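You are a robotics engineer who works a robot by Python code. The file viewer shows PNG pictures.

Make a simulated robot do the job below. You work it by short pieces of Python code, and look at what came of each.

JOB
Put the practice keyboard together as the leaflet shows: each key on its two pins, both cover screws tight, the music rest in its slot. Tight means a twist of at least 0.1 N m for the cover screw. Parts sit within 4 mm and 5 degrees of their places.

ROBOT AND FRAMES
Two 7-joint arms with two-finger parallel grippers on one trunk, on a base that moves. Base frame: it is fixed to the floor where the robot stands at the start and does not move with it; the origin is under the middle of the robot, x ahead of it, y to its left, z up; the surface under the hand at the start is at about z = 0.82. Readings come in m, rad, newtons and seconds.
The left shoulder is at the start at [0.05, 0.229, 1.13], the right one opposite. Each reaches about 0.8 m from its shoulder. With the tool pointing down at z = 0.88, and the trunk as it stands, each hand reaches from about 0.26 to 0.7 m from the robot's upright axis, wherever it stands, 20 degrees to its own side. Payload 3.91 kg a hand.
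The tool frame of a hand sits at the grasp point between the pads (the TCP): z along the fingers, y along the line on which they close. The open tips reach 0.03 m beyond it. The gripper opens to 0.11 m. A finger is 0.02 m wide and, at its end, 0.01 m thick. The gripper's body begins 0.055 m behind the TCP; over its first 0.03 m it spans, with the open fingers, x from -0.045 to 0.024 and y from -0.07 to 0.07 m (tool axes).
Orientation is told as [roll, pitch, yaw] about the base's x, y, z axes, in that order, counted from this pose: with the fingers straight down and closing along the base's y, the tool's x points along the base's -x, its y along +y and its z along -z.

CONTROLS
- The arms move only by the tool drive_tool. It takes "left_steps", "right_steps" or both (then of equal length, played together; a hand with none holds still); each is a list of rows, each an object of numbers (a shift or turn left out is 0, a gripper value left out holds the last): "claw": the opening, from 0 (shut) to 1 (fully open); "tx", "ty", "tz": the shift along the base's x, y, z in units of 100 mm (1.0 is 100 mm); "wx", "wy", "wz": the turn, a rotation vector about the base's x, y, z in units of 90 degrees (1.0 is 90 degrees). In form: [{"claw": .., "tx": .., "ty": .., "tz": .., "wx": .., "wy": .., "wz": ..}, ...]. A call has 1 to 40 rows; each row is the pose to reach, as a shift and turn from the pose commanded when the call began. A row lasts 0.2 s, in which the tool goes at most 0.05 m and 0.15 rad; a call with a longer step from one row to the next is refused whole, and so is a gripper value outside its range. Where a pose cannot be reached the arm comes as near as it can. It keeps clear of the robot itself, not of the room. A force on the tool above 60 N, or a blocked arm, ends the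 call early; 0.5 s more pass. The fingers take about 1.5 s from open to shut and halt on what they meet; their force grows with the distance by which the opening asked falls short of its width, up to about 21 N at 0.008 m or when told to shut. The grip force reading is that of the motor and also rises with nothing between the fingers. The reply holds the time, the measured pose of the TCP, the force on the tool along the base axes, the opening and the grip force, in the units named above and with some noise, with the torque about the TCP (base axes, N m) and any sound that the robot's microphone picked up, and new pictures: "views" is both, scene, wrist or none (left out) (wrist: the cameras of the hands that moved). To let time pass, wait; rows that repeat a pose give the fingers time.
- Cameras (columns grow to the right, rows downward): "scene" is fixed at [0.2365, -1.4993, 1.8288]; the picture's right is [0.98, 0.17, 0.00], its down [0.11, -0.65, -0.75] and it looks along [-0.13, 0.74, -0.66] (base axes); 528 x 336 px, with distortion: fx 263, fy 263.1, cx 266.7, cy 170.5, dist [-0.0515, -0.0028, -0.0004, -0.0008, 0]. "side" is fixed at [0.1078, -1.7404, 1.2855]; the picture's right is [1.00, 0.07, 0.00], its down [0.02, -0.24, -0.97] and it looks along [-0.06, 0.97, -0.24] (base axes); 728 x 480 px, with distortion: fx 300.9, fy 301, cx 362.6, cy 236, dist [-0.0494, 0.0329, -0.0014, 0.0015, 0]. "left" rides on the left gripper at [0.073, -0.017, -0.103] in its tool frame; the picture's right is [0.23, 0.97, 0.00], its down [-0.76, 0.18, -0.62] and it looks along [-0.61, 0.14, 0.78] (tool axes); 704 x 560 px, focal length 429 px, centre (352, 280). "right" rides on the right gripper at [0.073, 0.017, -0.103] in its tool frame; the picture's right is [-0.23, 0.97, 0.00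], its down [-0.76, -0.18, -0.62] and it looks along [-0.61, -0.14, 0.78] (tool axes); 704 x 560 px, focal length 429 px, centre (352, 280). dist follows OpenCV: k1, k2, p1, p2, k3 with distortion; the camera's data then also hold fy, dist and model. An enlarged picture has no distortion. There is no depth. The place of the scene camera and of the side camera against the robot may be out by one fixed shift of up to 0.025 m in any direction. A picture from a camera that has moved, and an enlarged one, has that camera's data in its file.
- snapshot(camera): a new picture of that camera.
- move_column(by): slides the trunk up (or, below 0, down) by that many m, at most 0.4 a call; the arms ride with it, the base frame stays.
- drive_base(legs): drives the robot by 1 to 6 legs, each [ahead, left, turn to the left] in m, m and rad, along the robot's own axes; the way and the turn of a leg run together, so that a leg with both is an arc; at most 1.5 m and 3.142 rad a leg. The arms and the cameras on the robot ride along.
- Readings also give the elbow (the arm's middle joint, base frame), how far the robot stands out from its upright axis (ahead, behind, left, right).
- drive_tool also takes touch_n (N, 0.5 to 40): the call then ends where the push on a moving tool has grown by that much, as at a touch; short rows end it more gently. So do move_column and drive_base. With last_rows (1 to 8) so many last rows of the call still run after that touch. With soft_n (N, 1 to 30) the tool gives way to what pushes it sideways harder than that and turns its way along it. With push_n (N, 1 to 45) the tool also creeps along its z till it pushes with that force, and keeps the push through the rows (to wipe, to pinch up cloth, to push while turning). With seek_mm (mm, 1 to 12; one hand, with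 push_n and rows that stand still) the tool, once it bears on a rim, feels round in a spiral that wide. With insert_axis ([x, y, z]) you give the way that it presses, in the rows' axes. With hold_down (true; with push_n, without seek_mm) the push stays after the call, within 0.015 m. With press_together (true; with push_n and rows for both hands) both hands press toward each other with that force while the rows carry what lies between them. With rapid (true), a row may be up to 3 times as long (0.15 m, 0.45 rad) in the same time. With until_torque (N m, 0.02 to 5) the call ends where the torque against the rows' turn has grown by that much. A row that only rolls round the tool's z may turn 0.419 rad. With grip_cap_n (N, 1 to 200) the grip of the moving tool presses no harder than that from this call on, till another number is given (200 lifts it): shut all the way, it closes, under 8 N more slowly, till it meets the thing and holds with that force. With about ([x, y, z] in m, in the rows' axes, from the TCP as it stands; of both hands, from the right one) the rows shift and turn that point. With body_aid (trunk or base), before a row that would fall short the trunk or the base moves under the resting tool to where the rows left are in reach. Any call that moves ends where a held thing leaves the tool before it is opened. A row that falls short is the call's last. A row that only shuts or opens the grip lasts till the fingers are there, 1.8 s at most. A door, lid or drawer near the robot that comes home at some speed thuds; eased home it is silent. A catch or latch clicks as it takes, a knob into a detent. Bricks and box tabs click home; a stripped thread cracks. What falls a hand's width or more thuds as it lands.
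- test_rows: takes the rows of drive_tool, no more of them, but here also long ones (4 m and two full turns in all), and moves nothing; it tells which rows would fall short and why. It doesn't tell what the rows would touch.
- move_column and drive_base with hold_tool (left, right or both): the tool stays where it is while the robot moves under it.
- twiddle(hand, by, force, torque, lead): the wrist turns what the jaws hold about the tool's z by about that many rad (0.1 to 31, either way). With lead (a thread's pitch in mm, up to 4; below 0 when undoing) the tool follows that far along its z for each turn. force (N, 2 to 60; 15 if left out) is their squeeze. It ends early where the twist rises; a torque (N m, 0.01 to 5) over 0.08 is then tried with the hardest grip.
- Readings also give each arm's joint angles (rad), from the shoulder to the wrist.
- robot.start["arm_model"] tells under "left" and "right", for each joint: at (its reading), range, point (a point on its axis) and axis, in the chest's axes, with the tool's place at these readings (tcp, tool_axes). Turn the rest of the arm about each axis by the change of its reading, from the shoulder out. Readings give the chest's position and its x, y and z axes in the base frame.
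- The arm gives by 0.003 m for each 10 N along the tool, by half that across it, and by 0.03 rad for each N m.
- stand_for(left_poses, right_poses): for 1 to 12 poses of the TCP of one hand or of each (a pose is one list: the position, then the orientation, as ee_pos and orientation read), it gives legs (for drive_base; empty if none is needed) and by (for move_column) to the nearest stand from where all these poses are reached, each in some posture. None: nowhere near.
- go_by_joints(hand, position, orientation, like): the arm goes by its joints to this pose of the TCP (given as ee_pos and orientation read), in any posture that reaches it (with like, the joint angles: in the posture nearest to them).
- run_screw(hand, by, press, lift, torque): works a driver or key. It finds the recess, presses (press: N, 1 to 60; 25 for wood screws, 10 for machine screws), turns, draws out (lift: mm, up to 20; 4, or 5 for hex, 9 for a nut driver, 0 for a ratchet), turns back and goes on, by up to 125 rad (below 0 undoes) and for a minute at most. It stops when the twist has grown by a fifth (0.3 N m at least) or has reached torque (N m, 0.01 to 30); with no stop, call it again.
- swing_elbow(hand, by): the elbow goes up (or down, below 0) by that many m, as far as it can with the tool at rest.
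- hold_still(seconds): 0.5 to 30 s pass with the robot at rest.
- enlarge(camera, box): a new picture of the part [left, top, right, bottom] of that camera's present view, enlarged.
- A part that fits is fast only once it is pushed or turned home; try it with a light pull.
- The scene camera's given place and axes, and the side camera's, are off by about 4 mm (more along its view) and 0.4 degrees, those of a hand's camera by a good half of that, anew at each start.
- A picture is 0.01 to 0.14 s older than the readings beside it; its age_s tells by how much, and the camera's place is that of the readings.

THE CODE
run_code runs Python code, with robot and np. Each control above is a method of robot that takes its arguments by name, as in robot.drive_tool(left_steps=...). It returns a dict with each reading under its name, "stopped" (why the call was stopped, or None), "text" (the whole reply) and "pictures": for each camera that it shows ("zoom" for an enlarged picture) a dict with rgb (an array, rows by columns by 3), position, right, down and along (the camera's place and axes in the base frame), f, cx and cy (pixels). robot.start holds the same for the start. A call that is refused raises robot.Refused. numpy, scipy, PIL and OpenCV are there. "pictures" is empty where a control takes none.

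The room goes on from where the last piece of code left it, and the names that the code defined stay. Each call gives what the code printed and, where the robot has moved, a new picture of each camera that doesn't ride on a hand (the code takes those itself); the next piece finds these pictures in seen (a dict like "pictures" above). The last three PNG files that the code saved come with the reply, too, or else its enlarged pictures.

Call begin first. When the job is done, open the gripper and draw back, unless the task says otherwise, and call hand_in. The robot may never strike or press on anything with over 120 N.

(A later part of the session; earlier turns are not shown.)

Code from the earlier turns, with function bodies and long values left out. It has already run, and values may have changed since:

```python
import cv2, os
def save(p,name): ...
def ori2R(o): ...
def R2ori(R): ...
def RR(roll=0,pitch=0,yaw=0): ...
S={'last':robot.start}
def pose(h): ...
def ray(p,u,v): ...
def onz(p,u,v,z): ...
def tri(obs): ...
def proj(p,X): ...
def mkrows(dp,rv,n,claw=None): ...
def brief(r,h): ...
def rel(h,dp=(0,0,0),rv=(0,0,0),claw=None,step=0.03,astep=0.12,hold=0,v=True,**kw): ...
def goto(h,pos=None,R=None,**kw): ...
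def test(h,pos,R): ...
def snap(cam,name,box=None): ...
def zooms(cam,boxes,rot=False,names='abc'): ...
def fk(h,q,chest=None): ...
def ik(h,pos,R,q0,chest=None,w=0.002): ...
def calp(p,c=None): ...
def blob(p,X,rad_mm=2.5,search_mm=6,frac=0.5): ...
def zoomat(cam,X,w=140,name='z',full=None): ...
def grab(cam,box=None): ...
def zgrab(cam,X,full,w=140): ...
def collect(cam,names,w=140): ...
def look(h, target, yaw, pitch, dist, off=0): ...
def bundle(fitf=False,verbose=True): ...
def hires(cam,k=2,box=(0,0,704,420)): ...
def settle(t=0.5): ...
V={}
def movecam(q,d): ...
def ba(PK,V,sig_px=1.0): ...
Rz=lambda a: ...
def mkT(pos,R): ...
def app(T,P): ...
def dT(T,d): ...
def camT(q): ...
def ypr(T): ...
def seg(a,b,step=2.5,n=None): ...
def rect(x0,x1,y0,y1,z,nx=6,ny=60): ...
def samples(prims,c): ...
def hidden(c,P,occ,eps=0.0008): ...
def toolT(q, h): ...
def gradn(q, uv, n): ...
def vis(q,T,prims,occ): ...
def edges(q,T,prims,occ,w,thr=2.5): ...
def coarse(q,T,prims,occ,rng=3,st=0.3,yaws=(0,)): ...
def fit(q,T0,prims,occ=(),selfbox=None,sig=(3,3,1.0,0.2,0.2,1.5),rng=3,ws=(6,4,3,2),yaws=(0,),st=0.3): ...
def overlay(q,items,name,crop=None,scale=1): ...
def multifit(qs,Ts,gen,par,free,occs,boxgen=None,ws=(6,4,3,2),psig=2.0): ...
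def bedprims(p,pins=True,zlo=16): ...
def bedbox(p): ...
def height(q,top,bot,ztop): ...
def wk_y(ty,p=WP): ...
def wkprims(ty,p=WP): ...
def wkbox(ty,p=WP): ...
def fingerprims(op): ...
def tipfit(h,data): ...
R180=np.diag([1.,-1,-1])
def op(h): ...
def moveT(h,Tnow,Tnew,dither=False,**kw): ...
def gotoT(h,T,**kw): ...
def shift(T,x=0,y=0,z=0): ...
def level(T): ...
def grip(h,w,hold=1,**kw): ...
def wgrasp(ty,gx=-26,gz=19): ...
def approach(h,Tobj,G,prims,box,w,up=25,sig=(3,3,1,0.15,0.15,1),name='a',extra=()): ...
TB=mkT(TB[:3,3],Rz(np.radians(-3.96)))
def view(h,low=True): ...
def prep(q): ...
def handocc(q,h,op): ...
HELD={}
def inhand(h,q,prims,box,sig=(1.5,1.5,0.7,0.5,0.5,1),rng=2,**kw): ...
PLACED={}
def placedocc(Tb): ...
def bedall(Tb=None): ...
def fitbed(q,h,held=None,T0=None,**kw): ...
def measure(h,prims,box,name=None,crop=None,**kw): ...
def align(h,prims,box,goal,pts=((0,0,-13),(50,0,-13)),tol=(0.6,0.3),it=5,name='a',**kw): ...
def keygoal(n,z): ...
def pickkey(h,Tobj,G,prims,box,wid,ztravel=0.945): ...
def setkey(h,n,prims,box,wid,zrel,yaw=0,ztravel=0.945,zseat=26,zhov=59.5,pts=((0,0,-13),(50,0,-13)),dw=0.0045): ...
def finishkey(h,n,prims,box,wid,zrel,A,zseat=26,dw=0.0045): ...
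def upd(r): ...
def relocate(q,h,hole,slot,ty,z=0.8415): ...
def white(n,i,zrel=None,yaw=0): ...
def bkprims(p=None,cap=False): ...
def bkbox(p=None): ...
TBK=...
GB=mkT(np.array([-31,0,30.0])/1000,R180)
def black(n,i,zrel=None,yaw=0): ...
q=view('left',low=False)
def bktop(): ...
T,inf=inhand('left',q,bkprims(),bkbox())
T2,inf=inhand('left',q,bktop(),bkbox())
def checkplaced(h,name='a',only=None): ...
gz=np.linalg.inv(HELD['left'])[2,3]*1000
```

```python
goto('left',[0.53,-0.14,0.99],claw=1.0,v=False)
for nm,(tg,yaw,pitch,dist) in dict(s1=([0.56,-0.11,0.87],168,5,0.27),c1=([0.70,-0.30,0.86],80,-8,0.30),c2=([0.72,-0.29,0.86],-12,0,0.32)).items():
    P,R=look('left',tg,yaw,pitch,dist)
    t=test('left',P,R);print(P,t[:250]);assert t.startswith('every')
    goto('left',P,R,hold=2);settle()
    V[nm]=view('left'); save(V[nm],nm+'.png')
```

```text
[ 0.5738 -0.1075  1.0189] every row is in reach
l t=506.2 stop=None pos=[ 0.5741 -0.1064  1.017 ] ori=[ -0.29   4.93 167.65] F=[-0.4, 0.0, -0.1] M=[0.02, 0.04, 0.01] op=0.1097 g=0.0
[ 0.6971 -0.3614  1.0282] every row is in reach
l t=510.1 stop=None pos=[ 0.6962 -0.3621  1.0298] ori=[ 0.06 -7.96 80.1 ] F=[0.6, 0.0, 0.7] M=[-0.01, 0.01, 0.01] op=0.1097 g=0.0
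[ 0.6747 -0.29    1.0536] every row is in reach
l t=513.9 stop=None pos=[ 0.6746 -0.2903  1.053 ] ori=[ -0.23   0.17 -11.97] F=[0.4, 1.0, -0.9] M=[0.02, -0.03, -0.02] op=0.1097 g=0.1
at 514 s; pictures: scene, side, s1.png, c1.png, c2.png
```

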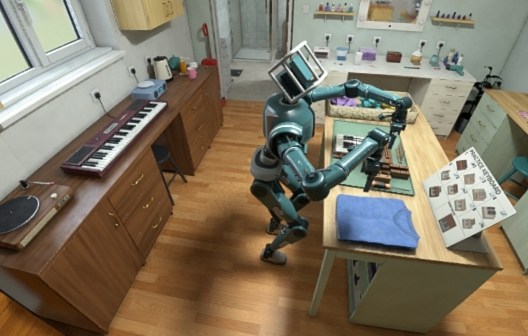

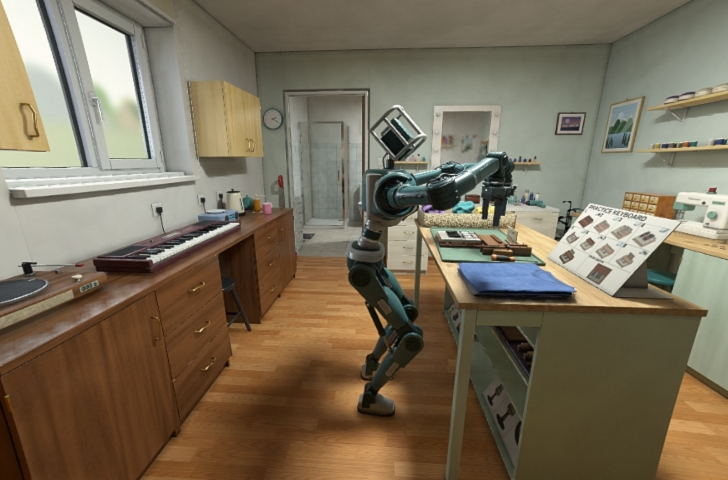

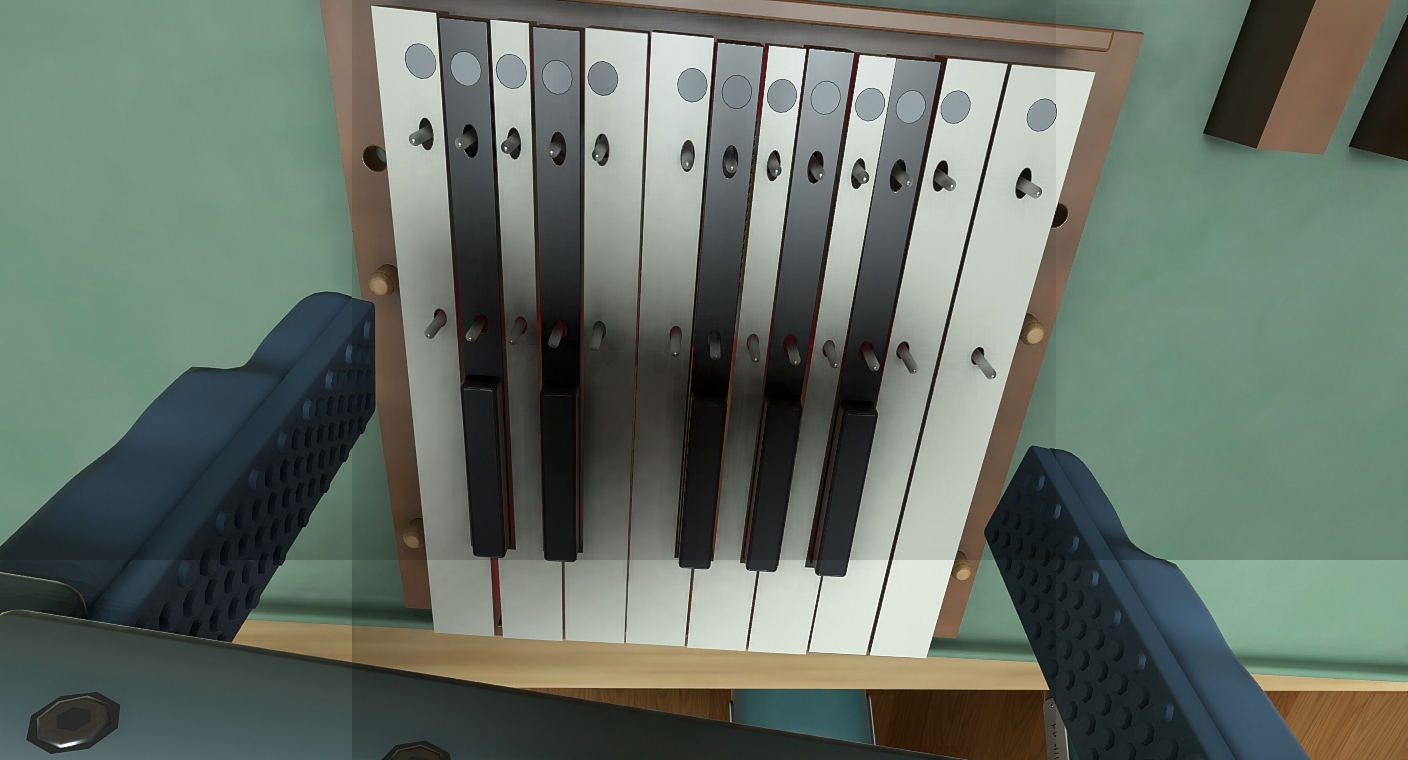

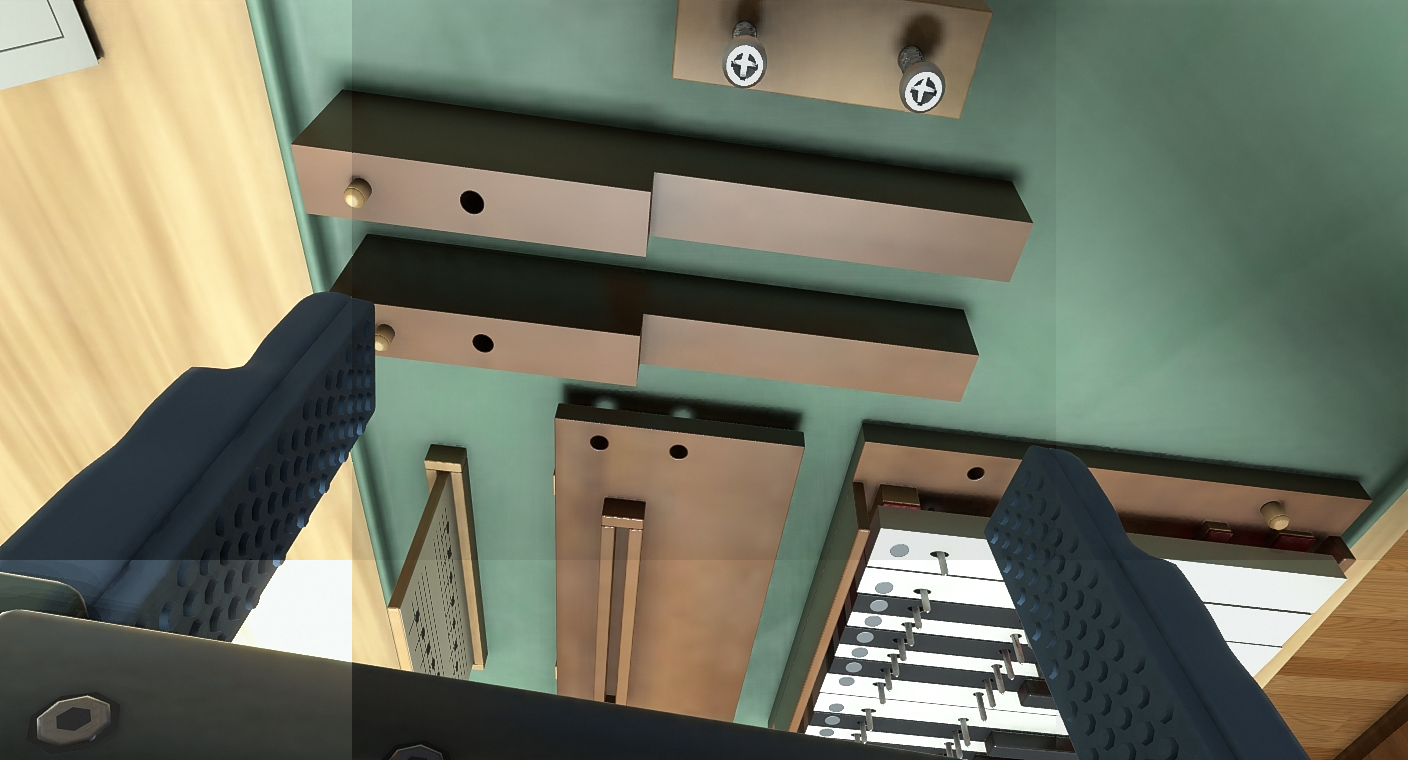

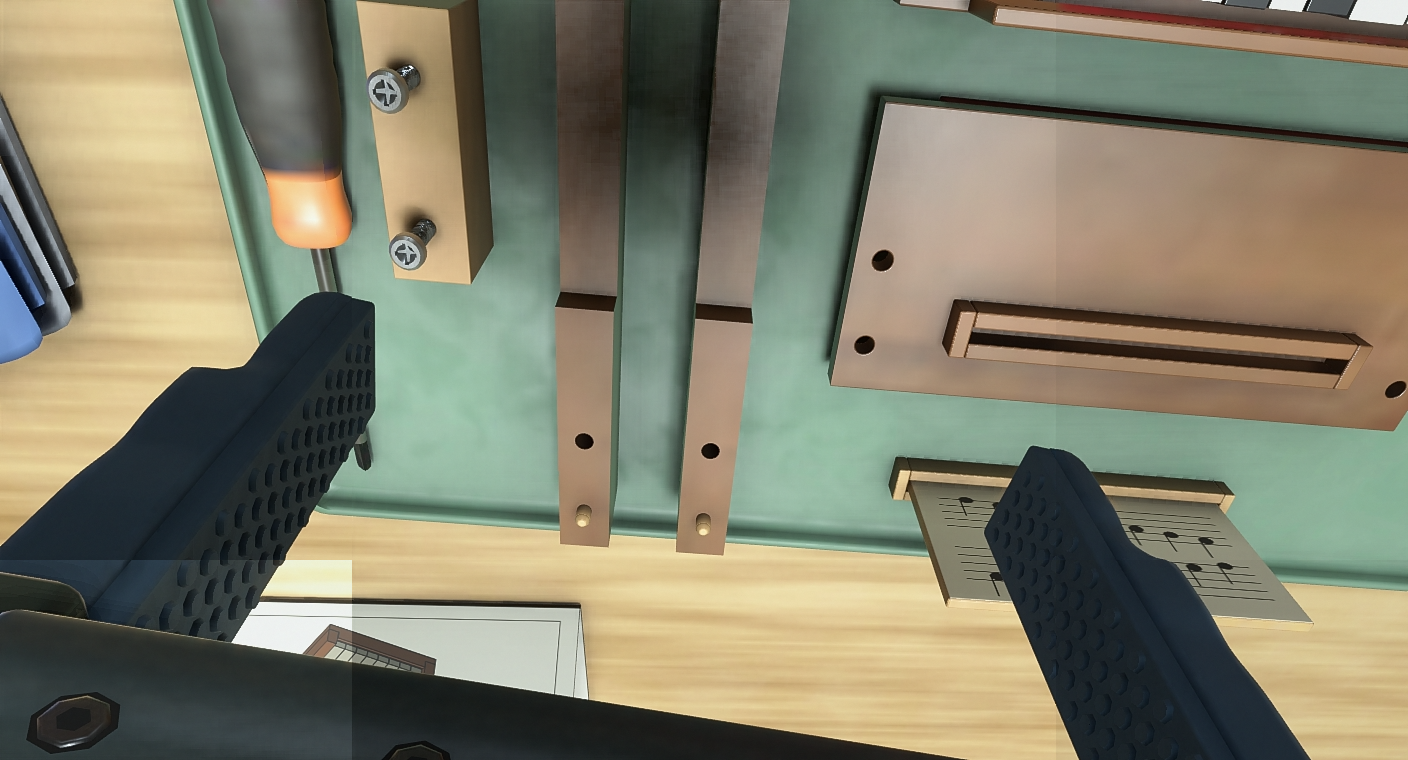

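```python
PK2={'c1':dict(aRR=(292,144),aRL=(305,214),aSR=(651,191),aSL=(645,257),aLR=(654,173),aH=(472,202),aD=(353,197),bSR=(641,336),bSL=(636,386),bLR=(644,314),bH=(483,343),bD=(381,341),vRR=(556,418),vFR=(804,447),vH2=(599,442),vH1=(678,451),fRR=(602,514),fFR=(644,517),mR=(393,608),s1=(745,65),s0=(922,92),blk=(673,78)),
'c2':dict(aRR=(561,544),aRL=(608,546),aSR=(556,306),aSL=(614,310),aLR=(559,293),aH=(584,441),aD=(582,522),bSR=(694,318),bSL=(752,323),bLR=(697,304),bH=(710,451),bD=(703,530),vRR=(831,385),vFR=(885,102),vH2=(864,345),vH1=(882,260),fRR=(949,357),fFR=(959,310),mR=(947,603),s1=(405,253),s0=(386,92),blk=(470,283))}
P2,Q2,dd=ba(PK2,V);print(dd*1000)
for n in P2: print(n,P2[n])
h=P2['aH'];a=np.radians(-4);q=Q2['c1']
for n in P2:
    if n[0]=='a': print(n,(Rz(a).T@(P2[n]-h)*1000).round(1))
zl=P2['aLR'][2]
for uv in[(1032,222),(1009,281)]: print((Rz(a).T@(onz(q,*uv,zl)-h)*1000).round(1))
print(height(q,(1032,222),(1014,181),zl),height(q,(292,144),(343,90),h[2]))
h=P2['vH1']
for n in P2:
    if n[0] in'vf': print(n,(Rz(a).T@(P2[n]-h)*1000).round(1))
print(height(q,(556,418),(558,404),h[2]))
for uv,z in[((1393,430),h[2]),((1396,389),h[2]),((1371,347),P2['fRR'][2]),((1349,389),P2['fRR'][2])]: print((Rz(a).T@(onz(Q2['c2'],*uv,z)-h)*1000).round(1))
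```

```text
rms 0.44467985966260337 2.2072594846711127
[[-0.2837 -0.3013  0.7199  0.5182 -0.2222 -0.3594]
 [ 0.2837  0.3013 -0.7199 -0.0152  0.4598  0.7513]]
aD [ 0.801  -0.337   0.8767]
aH [ 0.7684 -0.3346  0.8696]
aLR [ 0.7154 -0.3412  0.8571]
aRL [ 0.8194 -0.328   0.8701]
aRR [ 0.8181 -0.3479  0.869 ]
aSL [ 0.7168 -0.3206  0.8694]
aSR [ 0.7154 -0.3407  0.8687]
bD [ 0.8039 -0.2888  0.8765]
bH [ 0.7717 -0.2865  0.8701]
bLR [ 0.7188 -0.2924  0.8559]
bSL [ 0.72   -0.273   0.8704]
bSR [ 0.7183 -0.2932  0.8707]
blk [ 0.7097 -0.3701  0.8643]
fFR [ 0.7184 -0.1991  0.8594]
fRR [ 0.7362 -0.1992  0.8593]
mR [ 0.808  -0.1984  0.9153]
s0 [ 0.6471 -0.3783  0.8892]
s1 [ 0.6911 -0.3818  0.8894]
vFR [ 0.6546 -0.2331  0.8489]
vH1 [ 0.7052 -0.2265  0.8479]
vH2 [ 0.7374 -0.2287  0.8479]
vRR [ 0.7541 -0.2395  0.848 ]
aD [32.7 -0.2  7.1]
aH [0. 0. 0.]
aLR [-52.5 -10.3 -12.5]
aRL [50.4 10.1  0.5]
aRR [50.4 -9.8 -0.6]
aSL [-52.5  10.4  -0.2]
aSR [-52.5  -9.8  -0.9]
[-170.5  -10.9  -12.5]
[-170.8    9.1  -12.5]
(np.float64(-29.4), np.float64(2.8)) (np.float64(-44.9), np.float64(0.8))
fFR [11.2 28.3 11.5]
fRR [29.1 29.4 11.4]
vFR [-50.  -10.1   0.9]
vH1 [0. 0. 0.]
vH2 [32.3  0.1 -0. ]
vRR [49.7 -9.5  0.1]
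(np.float64(-9.0), np.float64(1.4))
[ 49.8 221.    0. ]
[ 32.2 211.5   0. ]
[ 12.  181.9  11.4]
[ 28.8 183.2  11.4]
at 514 s; pictures: none, as the robot has not moved
```

```python
def bedpt(x,y,z): return app(TB,np.array([x,y,z])/1000)
RB=TB[:3,:3]@R180
goto('left',[0.58,-0.12,1.02],RR(0,0,80),v=False)
goto('left',bedpt(-105,115,110),RB,claw=0,v=False)
goto('left',bedpt(-105,115,46),RB,step=0.01,touch_n=4,hold=2);settle()
def gapCD():
    q=view('left');oc=handocc(q,'left',0)+placedocc(TB)
    TD,i=fit(q,TB@PLACED['E']['T'],PLACED['E']['prims']+[(p[0],tuple(np.array(p[1])+[0,23.5,0]),tuple(np.array(p[2])+[0,23.5,0]),p[3]) for p in PLACED['D']['prims'] if p[0]=='seg'],oc,None,sig=(2,2,0.7,0.2,0.2,0.5),rng=2)
    Tb=TD@np.linalg.inv(PLACED['E']['T'])
    TC,i2=fit(q,Tb@PLACED['C']['T']@mkT([-0.1,0,0],np.eye(3)),[(p[0],tuple(np.array(p[1])+[100,0,0]),tuple(np.array(p[2])+[100,0,0]),p[3]) for p in PLACED['C']['prims'] if p[0]=='seg'],handocc(q,'left',0),None,sig=(1,3,0.5,0.2,0.2,1),rng=2.4,yaws=(-0.8,-0.4,0))
    print('C head in bed',ypr(np.linalg.inv(Tb)@TC),i['n'],i['of'],i2['n'],i2['of'],'tool',ypr(np.linalg.inv(Tb)@toolT(q,'left')))
    save(q,'a.png');return q
q=gapCD()
```

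```text
l t=524.1 stop=None pos=[0.4536 0.0124 0.8874] ori=[ -0.23   0.   176.01] F=[0.0, -0.1, -0.3] M=[-0.03, 0.01, 0.01] op=0.0001 g=15.2
C head in bed [-99.51  84.42  26.22] rpy [-0.03 -0.03 -0.7 ] 117 147 76 79 tool [-103.75  117.27   44.76] rpy [-179.73   -0.15    0.23]
at 525 s; pictures: scene, side, a.png
```

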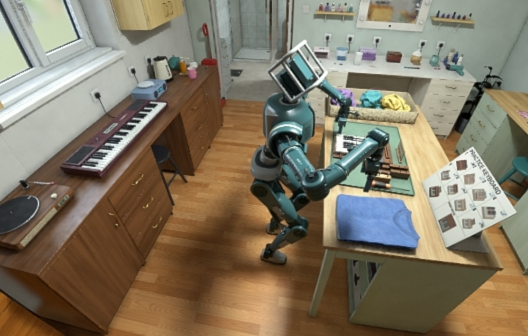

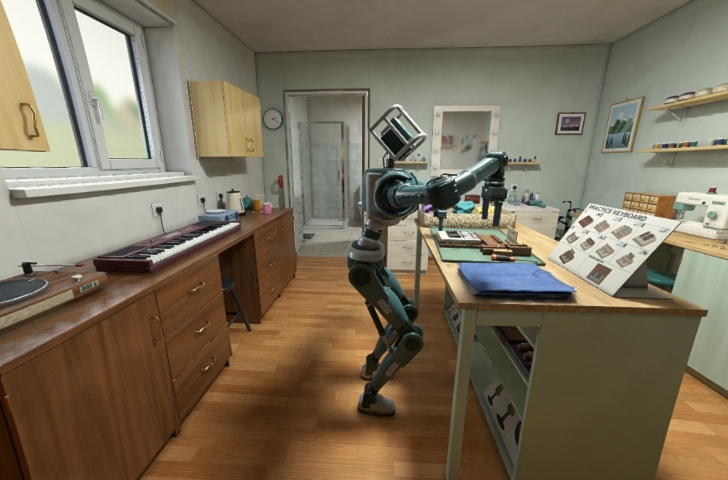

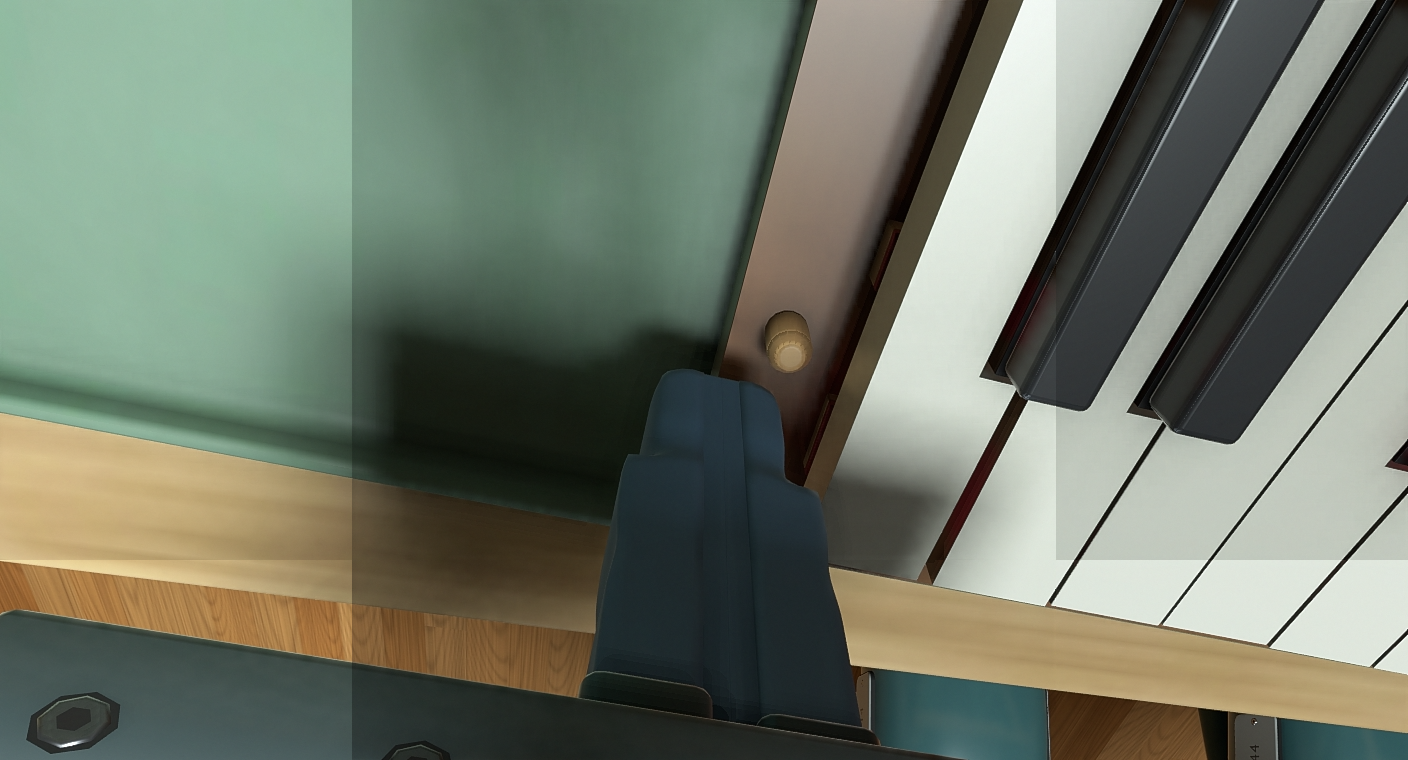

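```python
ey=TB[:3,1]
rel('left',-ey*0.008,step=0.002,touch_n=2.5,hold=2);q=gapCD()
rel('left',-ey*0.002,step=0.001,touch_n=2.5,hold=2);q=gapCD()
```

```text
l t=526.2 stop=None pos=[0.4538 0.0026 0.8885] ori=[ -0.23   0.   176.01] F=[0.2, 0.2, 0.0] M=[0.02, -0.02, -0.02] op=0.0001 g=15.8
C head in bed [-99.49  84.47  26.23] rpy [-0.03 -0.04 -0.73] 127 141 71 72 tool [-103.56  109.29   45.06] rpy [-179.69   -0.11    0.16]
l t=527.2 stop=None pos=[0.4538 0.0009 0.8887] ori=[ -0.23   0.   176.01] F=[0.0, -0.9, -0.4] M=[-0.04, 0.05, -0.02] op=0.0001 g=15.9
C head in bed [-99.57  84.23  26.01] rpy [-0.01 -0.02 -0.73] 126 144 69 69 tool [-103.04  107.04   44.43] rpy [-179.79   -0.06    0.17]
at 527 s; pictures: scene, side, a.png
```

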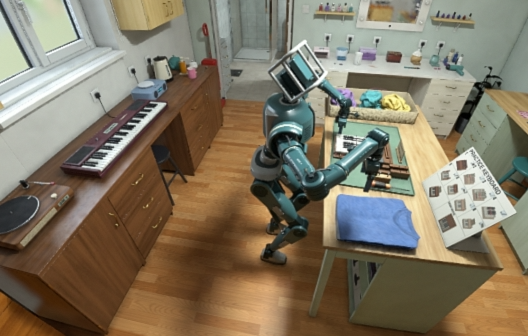

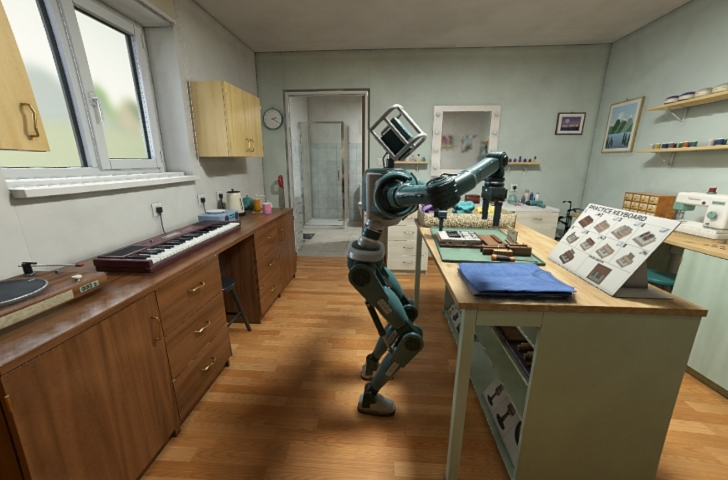

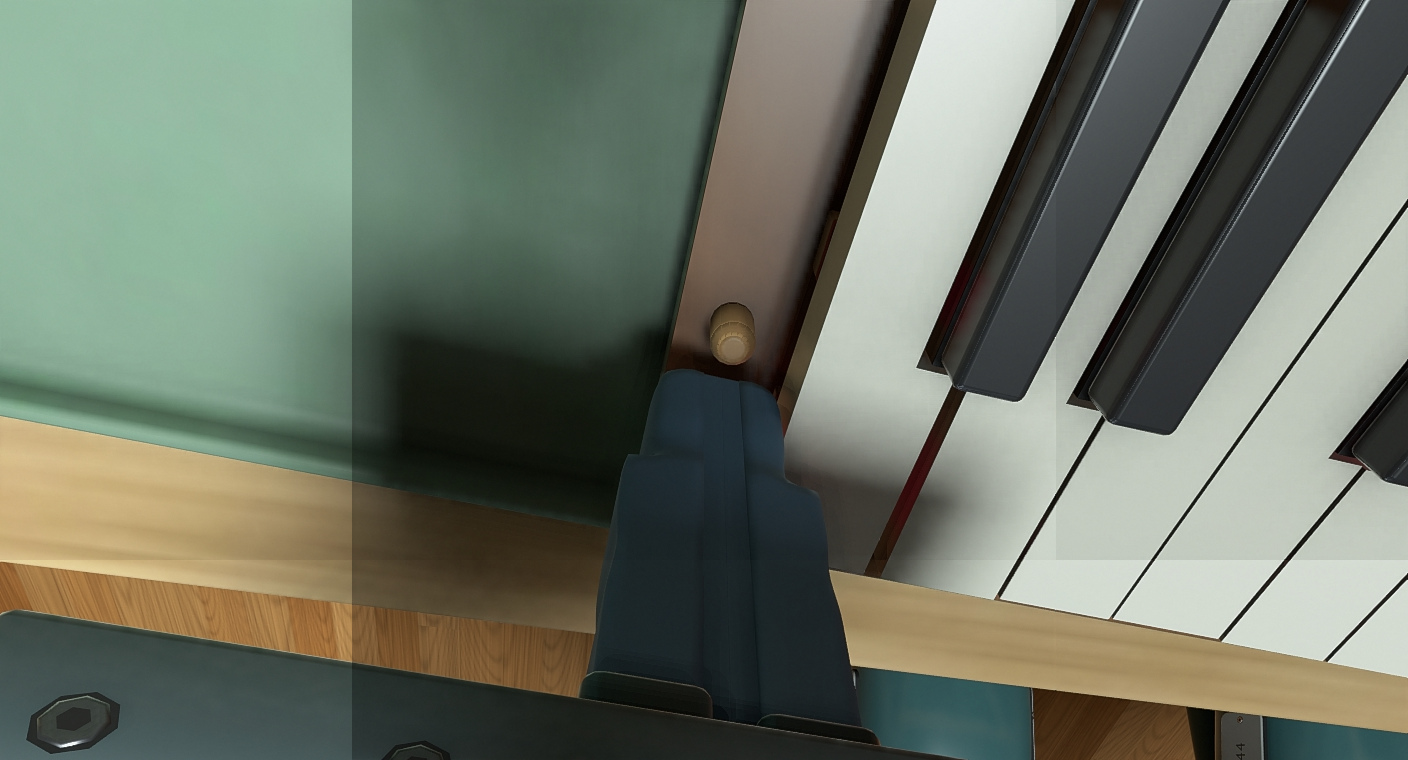

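```python
rel('left',-ey*0.002,step=0.0007,touch_n=2.5,hold=2);q=gapCD()
```

```text
l t=528.4 stop=None pos=[ 0.4539 -0.0011  0.8883] ori=[ -0.23   0.   176.01] F=[-0.4, -0.4, 0.0] M=[-0.03, 0.0, 0.03] op=0.0001 g=15.6
C head in bed [-99.53  84.13  26.19] rpy [-0.02 -0.03 -0.57] 131 152 67 69 tool [-103.55  105.12   44.83] rpy [-179.73   -0.13    0.21]
at 528 s; pictures: scene, side, a.png
```

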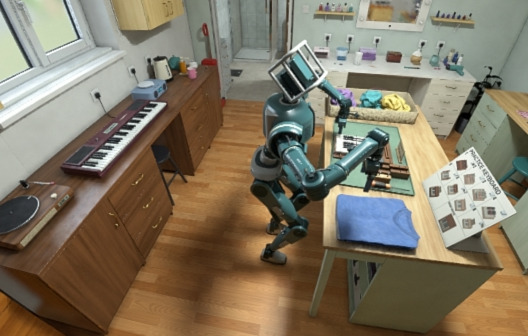

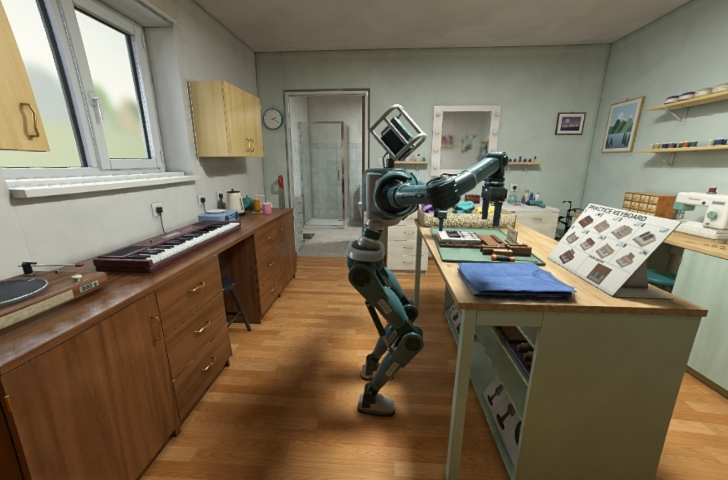

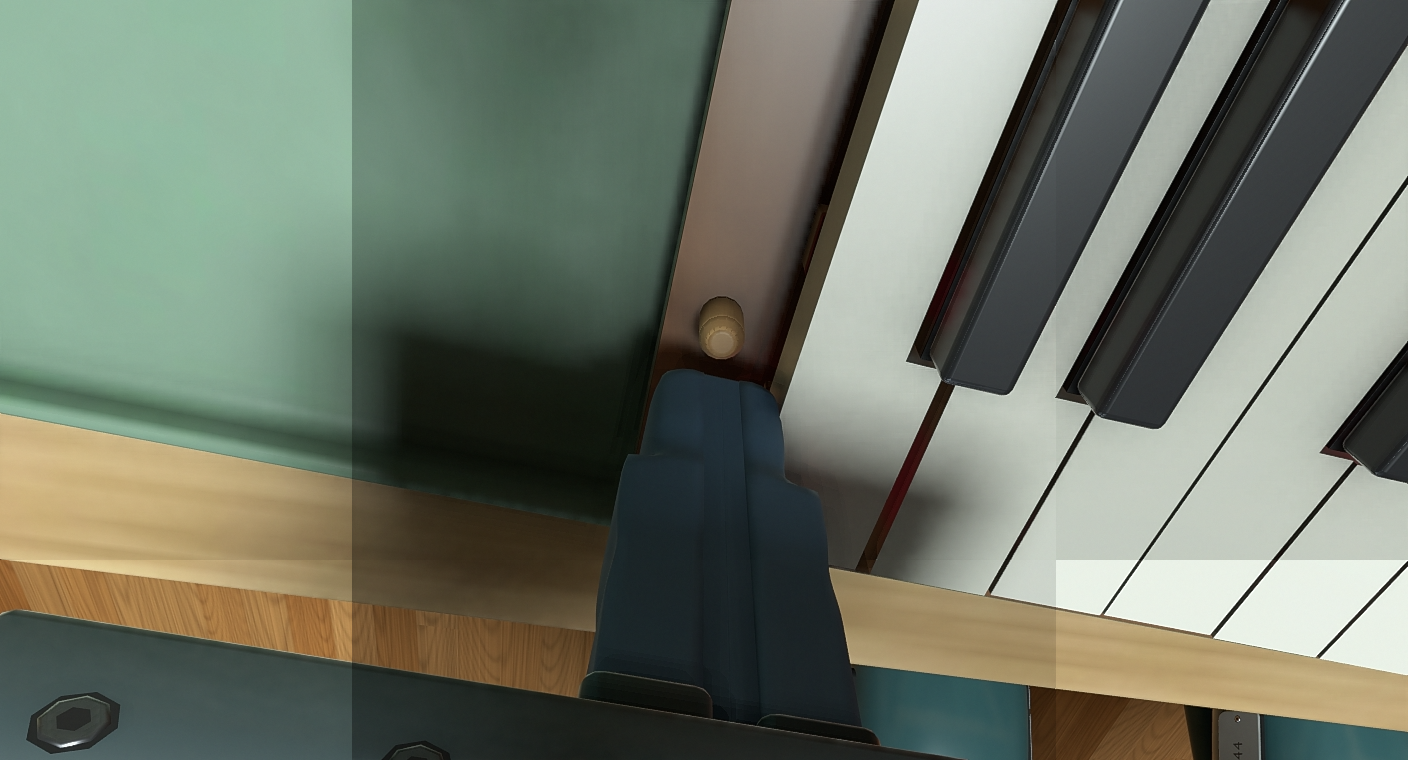

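```python
rel('left',-ey*0.0018,step=0.0006,touch_n=2.5,hold=2);q=gapCD()
rel('left',ey*0.006,step=0.003,hold=2);q=gapCD()
```

```text
l t=529.6 stop=None pos=[ 0.4527 -0.0033  0.8882] ori=[ -0.23   0.   176.01] F=[-0.7, 0.4, -0.1] M=[0.0, -0.02, -0.01] op=0.0001 g=15.7
C head in bed [-99.48  81.96  26.01] rpy [-0.01  0.    0.39] 120 139 66 68 tool [-102.99  102.85   44.5 ] rpy [-179.79    0.      0.15]
l t=530.5 stop=None pos=[0.4528 0.0019 0.8887] ori=[ -0.23   0.   176.01] F=[0.3, 0.9, 0.4] M=[0.01, 0.06, -0.01] op=0.0001 g=15.7
C head in bed [-99.48  82.    26.07] rpy [-0.01 -0.    0.42] 125 152 69 73 tool [-102.92  108.6    44.63] rpy [-179.71   -0.09    0.21]
at 531 s; pictures: scene, side, a.png
```

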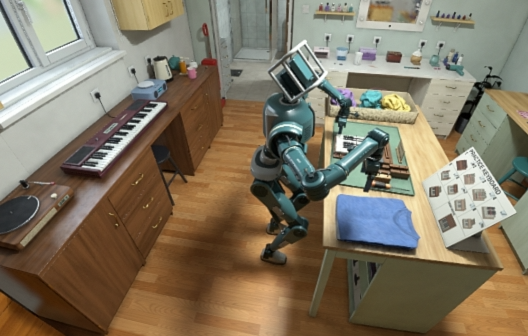

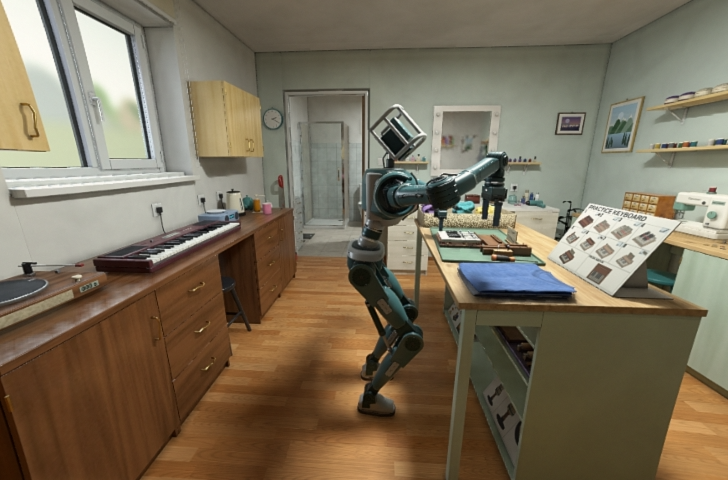

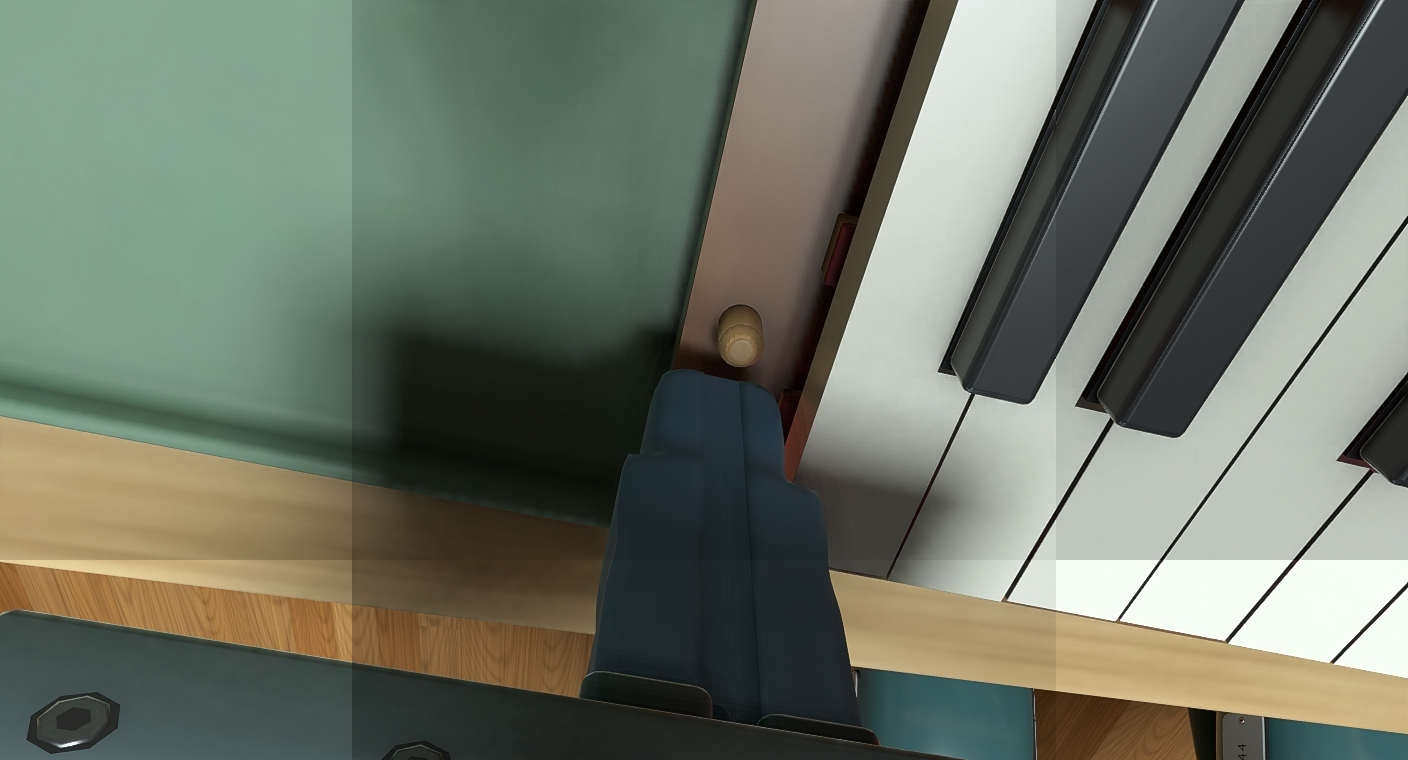

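```python
goto('left',bedpt(-105,110,130),RB,claw=0.4,v=False)
CP=dict(xf=-132,xs=-14.5,xr=88,w=10,zl=31,zh=43.5,hx=38,hr=3.4,dx=70,dr=3,dh=7.5)
def ckprims(p=None,bottom=True):
    p=p or CP;w=p['w'];pr=[]
    for s in(1,-1):
        pr+=[('seg',(p['xs'],s*w,p['zh']),(p['xr'],s*w,p['zh']),70),('seg',(p['xf'],s*w,p['zl']),(p['xs'],s*w,p['zl']),50)]
        if bottom: pr+=[('seg',(p['xf'],s*w,0),(p['xr'],s*w,0),40)]
        pr+=[('seg',(p['xf'],s*w,0),(p['xf'],s*w,p['zl']),6),('seg',(p['xr'],s*w,0),(p['xr'],s*w,p['zh']),6)]
    pr+=[('seg',(p['xr'],-w,p['zh']),(p['xr'],w,p['zh']),12),('seg',(p['xs'],-w,p['zh']),(p['xs'],w,p['zh']),12),('seg',(p['xf'],-w,p['zl']),(p['xf'],w,p['zl']),12),('ell',(p['hx'],0,p['zh']),p['hr'],p['hr'],32),('cyl',p['dx'],0,p['zh']+0.5,p['zh']+p['dh']-3,p['dr'])]
    return pr
def ckbox(p=None):
    p=p or CP;return [((p['xf'],-p['w'],0),(p['xr'],p['w'],p['zl'])),((p['xs'],-p['w'],0),(p['xr'],p['w'],p['zh']))]
TC={k:mkT(P2[k+'H'],Rz(np.radians(-4)))@mkT([-0.038,0,-0.0435],np.eye(3)) for k in'ab'}
qs=[Q2['c1'],Q2['c2']];occs=[handocc(q,'left',0.11) for q in qs]
for k in 'ab':
    Ts=[];o2=[oc+[(TC['b' if k=='a' else 'a'],ckbox())] for oc in occs]
    for q,oc in zip(qs,o2):
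        T,inf=fit(q,TC[k],ckprims(),oc,ckbox(),sig=(3,3,1.5,0.15,0.15,1));Ts.append(T);print(ypr(T),inf)
    p2,Ts=multifit(qs,Ts,ckprims,CP,['xf','xs','xr','w','zl','zh','hr','dx','dr'],o2,ckbox,ws=(6,4,2))
    TC[k]=level(Ts[0])
    if k=='a': overlay(qs[0],[(Ts[0],ckprims(p2),[(Ts[0],ckbox(p2))],(255,0,0))],'a',crop=(260,60,1080,320),scale=1.5)
q0=np.array(S['last']['left_joint angles'])
for ch in ([0.11,-0.33,1.132],[0.17,-0.33,1.132],[0.17,-0.36,1.09],[0.17,-0.40,1.132]):
    print('chest',ch)
    for P in [(0.745,-0.335,0.885),(0.745,-0.335,0.98),(0.57,-0.005,0.90),(0.57,-0.005,0.97),(0.555,-0.215,0.9),(0.72,-0.12,0.88),(0.81,-0.125,0.93),(0.69,-0.38,0.91)]:
        qq,e,m=ik('left',np.array(P),RR(0,0,176),q0,chest=ch,w=0.0005);print('  ',P,qq.round(2),round(e,4),round(m,2))
```

```text
[ 730.19 -333.14  828.2 ] rpy [-0.08  0.   -3.81] {'n': 328, 'of': 372, 'med': 0.4, 'sd': array([0.1 , 0.16, 0.3 , 0.13, 0.13, 0.07])}
[ 730.07 -331.78  826.81] rpy [ 0.09  0.   -4.11] {'n': 314, 'of': 323, 'med': 0.21, 'sd': array([0.48, 0.12, 0.77, 0.13, 0.14, 0.05])}
{'xf': (-131.84, 0.47), 'xs': (-13.99, 0.22), 'xr': (88.26, 0.25), 'w': (10.04, 0.04), 'zl': (30.81, 0.35), 'zh': (44.57, 0.36), 'hr': (3.37, 0.09), 'dx': (69.96, 0.29), 'dr': (3.08, 0.16)} med 0.08769511790999539
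[ 733.52 -285.13  828.09] rpy [-0.05  0.   -3.72] {'n': 294, 'of': 334, 'med': 0.39, 'sd': array([0.12, 0.24, 0.35, 0.14, 0.14, 0.1 ])}
[ 733.24 -283.91  827.24] rpy [ 0.06  0.03 -3.99] {'n': 294, 'of': 327, 'med': 0.27, 'sd': array([0.51, 0.12, 0.8 , 0.14, 0.14, 0.05])}
{'xf': (-132.03, 0.46), 'xs': (-14.01, 0.23), 'xr': (87.89, 0.33), 'w': (10.07, 0.04), 'zl': (30.72, 0.31), 'zh': (44.48, 0.32), 'hr': (3.35, 0.1), 'dx': (70.07, 0.44), 'dr': (3.12, 0.26)} med 0.10375482967072598
chest [0.11, -0.33, 1.132]
   (0.745, -0.335, 0.885) [ 1.48 -0.32 -1.75  0.13 -1.44  1.42  0.38] 0.0157 0.08
   (0.745, -0.335, 0.98) [ 1.64 -0.32 -1.65  0.13 -1.46  1.57  0.38] 0.0146 0.08
   (0.57, -0.005, 0.9) [ 1.74  1.06 -1.92  1.74 -1.52  1.36  0.59] 0.0 0.64
   (0.57, -0.005, 0.97) [ 1.87  1.07 -1.87  1.75 -1.44  1.51  0.58] 0.0 0.49
   (0.555, -0.215, 0.9) [ 1.67  0.57 -1.83  1.79 -1.53  1.35  1.13] 0.0 0.66
   (0.72, -0.12, 0.88) [ 1.56  0.41 -1.81  0.92 -1.43  1.38  0.43] 0.0 0.63
   (0.81, -0.125, 0.93) [ 1.56  0.02 -1.79  0.13 -1.36  1.44  0.03] 0.0287 0.1
   (0.69, -0.38, 0.91) [ 1.57 -0.24 -1.77  0.52 -1.4   1.47  0.67] 0.0 0.16
chest [0.17, -0.33, 1.132]
   (0.745, -0.335, 0.885) [ 1.55 -0.04 -1.79  0.8  -1.43  1.4   0.75] 0.0 0.36
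   (0.745, -0.335, 0.98) [ 1.71 -0.03 -1.74  0.81 -1.35  1.55  0.75] 0.0 0.37
   (0.57, -0.005, 0.9) [ 1.78  1.21 -1.96  1.99 -1.58  1.37  0.69] 0.0 0.52
   (0.57, -0.005, 0.97) [ 1.92  1.23 -1.88  2.   -1.46  1.54  0.68] 0.0 0.47
   (0.555, -0.215, 0.9) [ 1.68  0.64 -1.84  2.03 -1.58  1.35  1.31] 0.0 0.49
   (0.72, -0.12, 0.88) [ 1.61  0.6  -1.84  1.33 -1.48  1.34  0.65] 0.0 0.67
   (0.81, -0.125, 0.93) [ 1.62  0.27 -1.78  0.65 -1.39  1.49  0.3 ] 0.0 0.52
   (0.69, -0.38, 0.91) [ 1.62 -0.03 -1.77  1.05 -1.43  1.42  1.  ] 0.0 0.37
chest [0.17, -0.36, 1.09]
   (0.745, -0.335, 0.885) [ 1.64  0.07 -1.77  0.93 -1.4   1.46  0.76] 0.0 0.47
   (0.745, -0.335, 0.98) [ 1.79  0.06 -1.72  0.88 -1.32  1.61  0.74] 0.0 0.4
   (0.57, -0.005, 0.9) [ 1.88  1.29 -1.92  1.96 -1.52  1.48  0.59] 0.0 0.52
   (0.57, -0.005, 0.97) [ 2.    1.27 -1.84  1.94 -1.41  1.66  0.58] 0.0 0.35
   (0.555, -0.215, 0.9) [ 1.79  0.74 -1.82  2.07 -1.48  1.4   1.23] 0.0 0.44
   (0.72, -0.12, 0.88) [ 1.69  0.67 -1.83  1.35 -1.44  1.41  0.59] 0.0 0.6
   (0.81, -0.125, 0.93) [ 1.68  0.32 -1.77  0.65 -1.38  1.56  0.24] 0.0 0.45
   (0.69, -0.38, 0.91) [ 1.7   0.07 -1.75  1.16 -1.38  1.47  1.  ] 0.0 0.47
chest [0.17, -0.4, 1.132]
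   (0.745, -0.335, 0.885) [ 1.58  0.18 -1.8   1.01 -1.44  1.38  0.74] 0.0 0.58
   (0.745, -0.335, 0.98) [ 1.73  0.19 -1.75  1.02 -1.36  1.53  0.74] 0.0 0.48
   (0.57, -0.005, 0.9) [ 1.81  1.35 -1.98  1.89 -1.58  1.39  0.46] 0.0 0.59
   (0.57, -0.005, 0.97) [ 1.94  1.36 -1.9   1.89 -1.49  1.58  0.45] 0.0 0.43
   (0.555, -0.215, 0.9) [ 1.71  0.86 -1.88  2.09 -1.59  1.35  1.14] 0.0 0.42
   (0.72, -0.12, 0.88) [ 1.62  0.73 -1.86  1.32 -1.47  1.33  0.5 ] 0.0 0.67
   (0.81, -0.125, 0.93) [ 1.62  0.38 -1.78  0.63 -1.39  1.49  0.17] 0.0 0.52
   (0.69, -0.38, 0.91) [ 1.64  0.19 -1.79  1.26 -1.44  1.4   0.99] 0.0 0.59
at 532 s; pictures: scene, side, a.png
```

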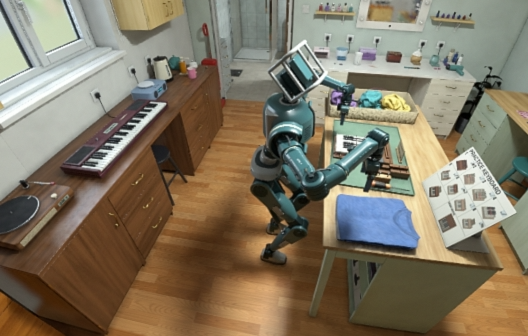

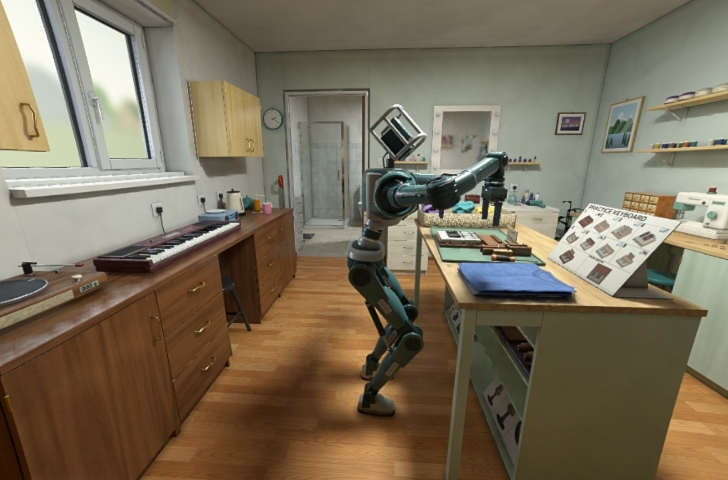

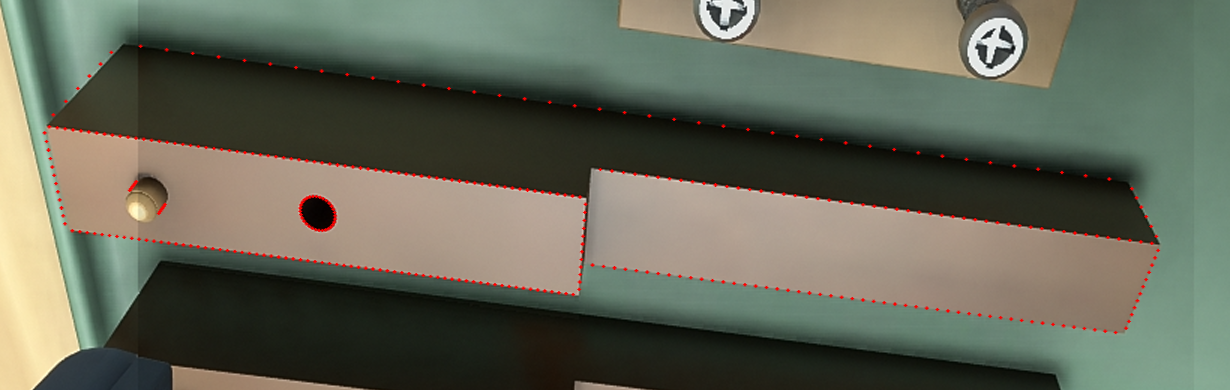

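```python
CP.update(xs=-14,zl=30.4,zh=44.2,hr=3.37,dr=3.1,w=10.03)
r=upd(robot.drive_base(legs=[[0.06,-0.03,0.0]]));print(r['robot x, y, heading'],r['chest position'],r['left_ee_pos'],r['right_ee_pos'],r['stopped'])
GC=mkT(np.array([15,0,58.2])/1000,R180)
for k in TC: TC[k][2,3]=0.828
pickkey('left',TC['b'],GC,ckprims(),ckbox(),0.020,ztravel=0.99)
q=view('left');T,inf=inhand('left',q,ckprims(),ckbox());print(inf)
overlay(q,[(T,ckprims(),handocc(q,'left',op('left'))+[(T,ckbox())],(255,0,0))],'a');os.remove('_p.png')
```

```text
[0.1672, -0.357, 0.003] [0.1699, -0.3611, 1.1359] [0.5095, -0.0243, 0.9717] [0.5594, -0.6799, 1.0801] None
l t=538.0 stop=None pos=[ 0.748  -0.2856  0.9109] ori=[  0.17   0.4  176.13] F=[0.6, 0.5, -0.5] M=[0.0, 0.01, 0.03] op=0.034 g=0.1
obj [ 733.2  -282.54  828.34] rpy [-0.05 -0.03 -4.03] {'n': 223, 'of': 258, 'med': 0.17, 'sd': array([0.18, 0.08, 0.28, 0.11, 0.14, 0.05])}
l t=540.0 stop=None pos=[ 0.7489 -0.2864  0.8863] ori=[  0.06  -0.34 176.07] F=[0.2, -0.7, -0.7] M=[-0.01, -0.02, -0.01] op=0.034 g=0.0
obj [ 732.93 -282.37  828.13] rpy [-0.04  0.04 -4.01] {'n': 214, 'of': 236, 'med': 0.23, 'sd': array([0.17, 0.08, 0.25, 0.1 , 0.14, 0.05])}
tool in obj [15.49  0.02 57.86] rpy [0.01 0.28 0.04] want [15.   0.  58.2]
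l t=541.7 stop=None pos=[ 0.749  -0.286   0.8868] ori=[  0.06  -0.29 176.07] F=[-0.5, 0.3, -0.6] M=[-0.02, -0.08, 0.01] op=0.0193 g=20.8
held [15.4   0.19 57.73] rpy [-0.01  0.08  0.21] 134 160 op 0.0193
{'n': 134, 'of': 160, 'med': 0.09, 'sd': array([0.25, 0.12, 0.22, 0.15, 0.23, 0.07])}
at 544 s; pictures: scene, side, a.png
```

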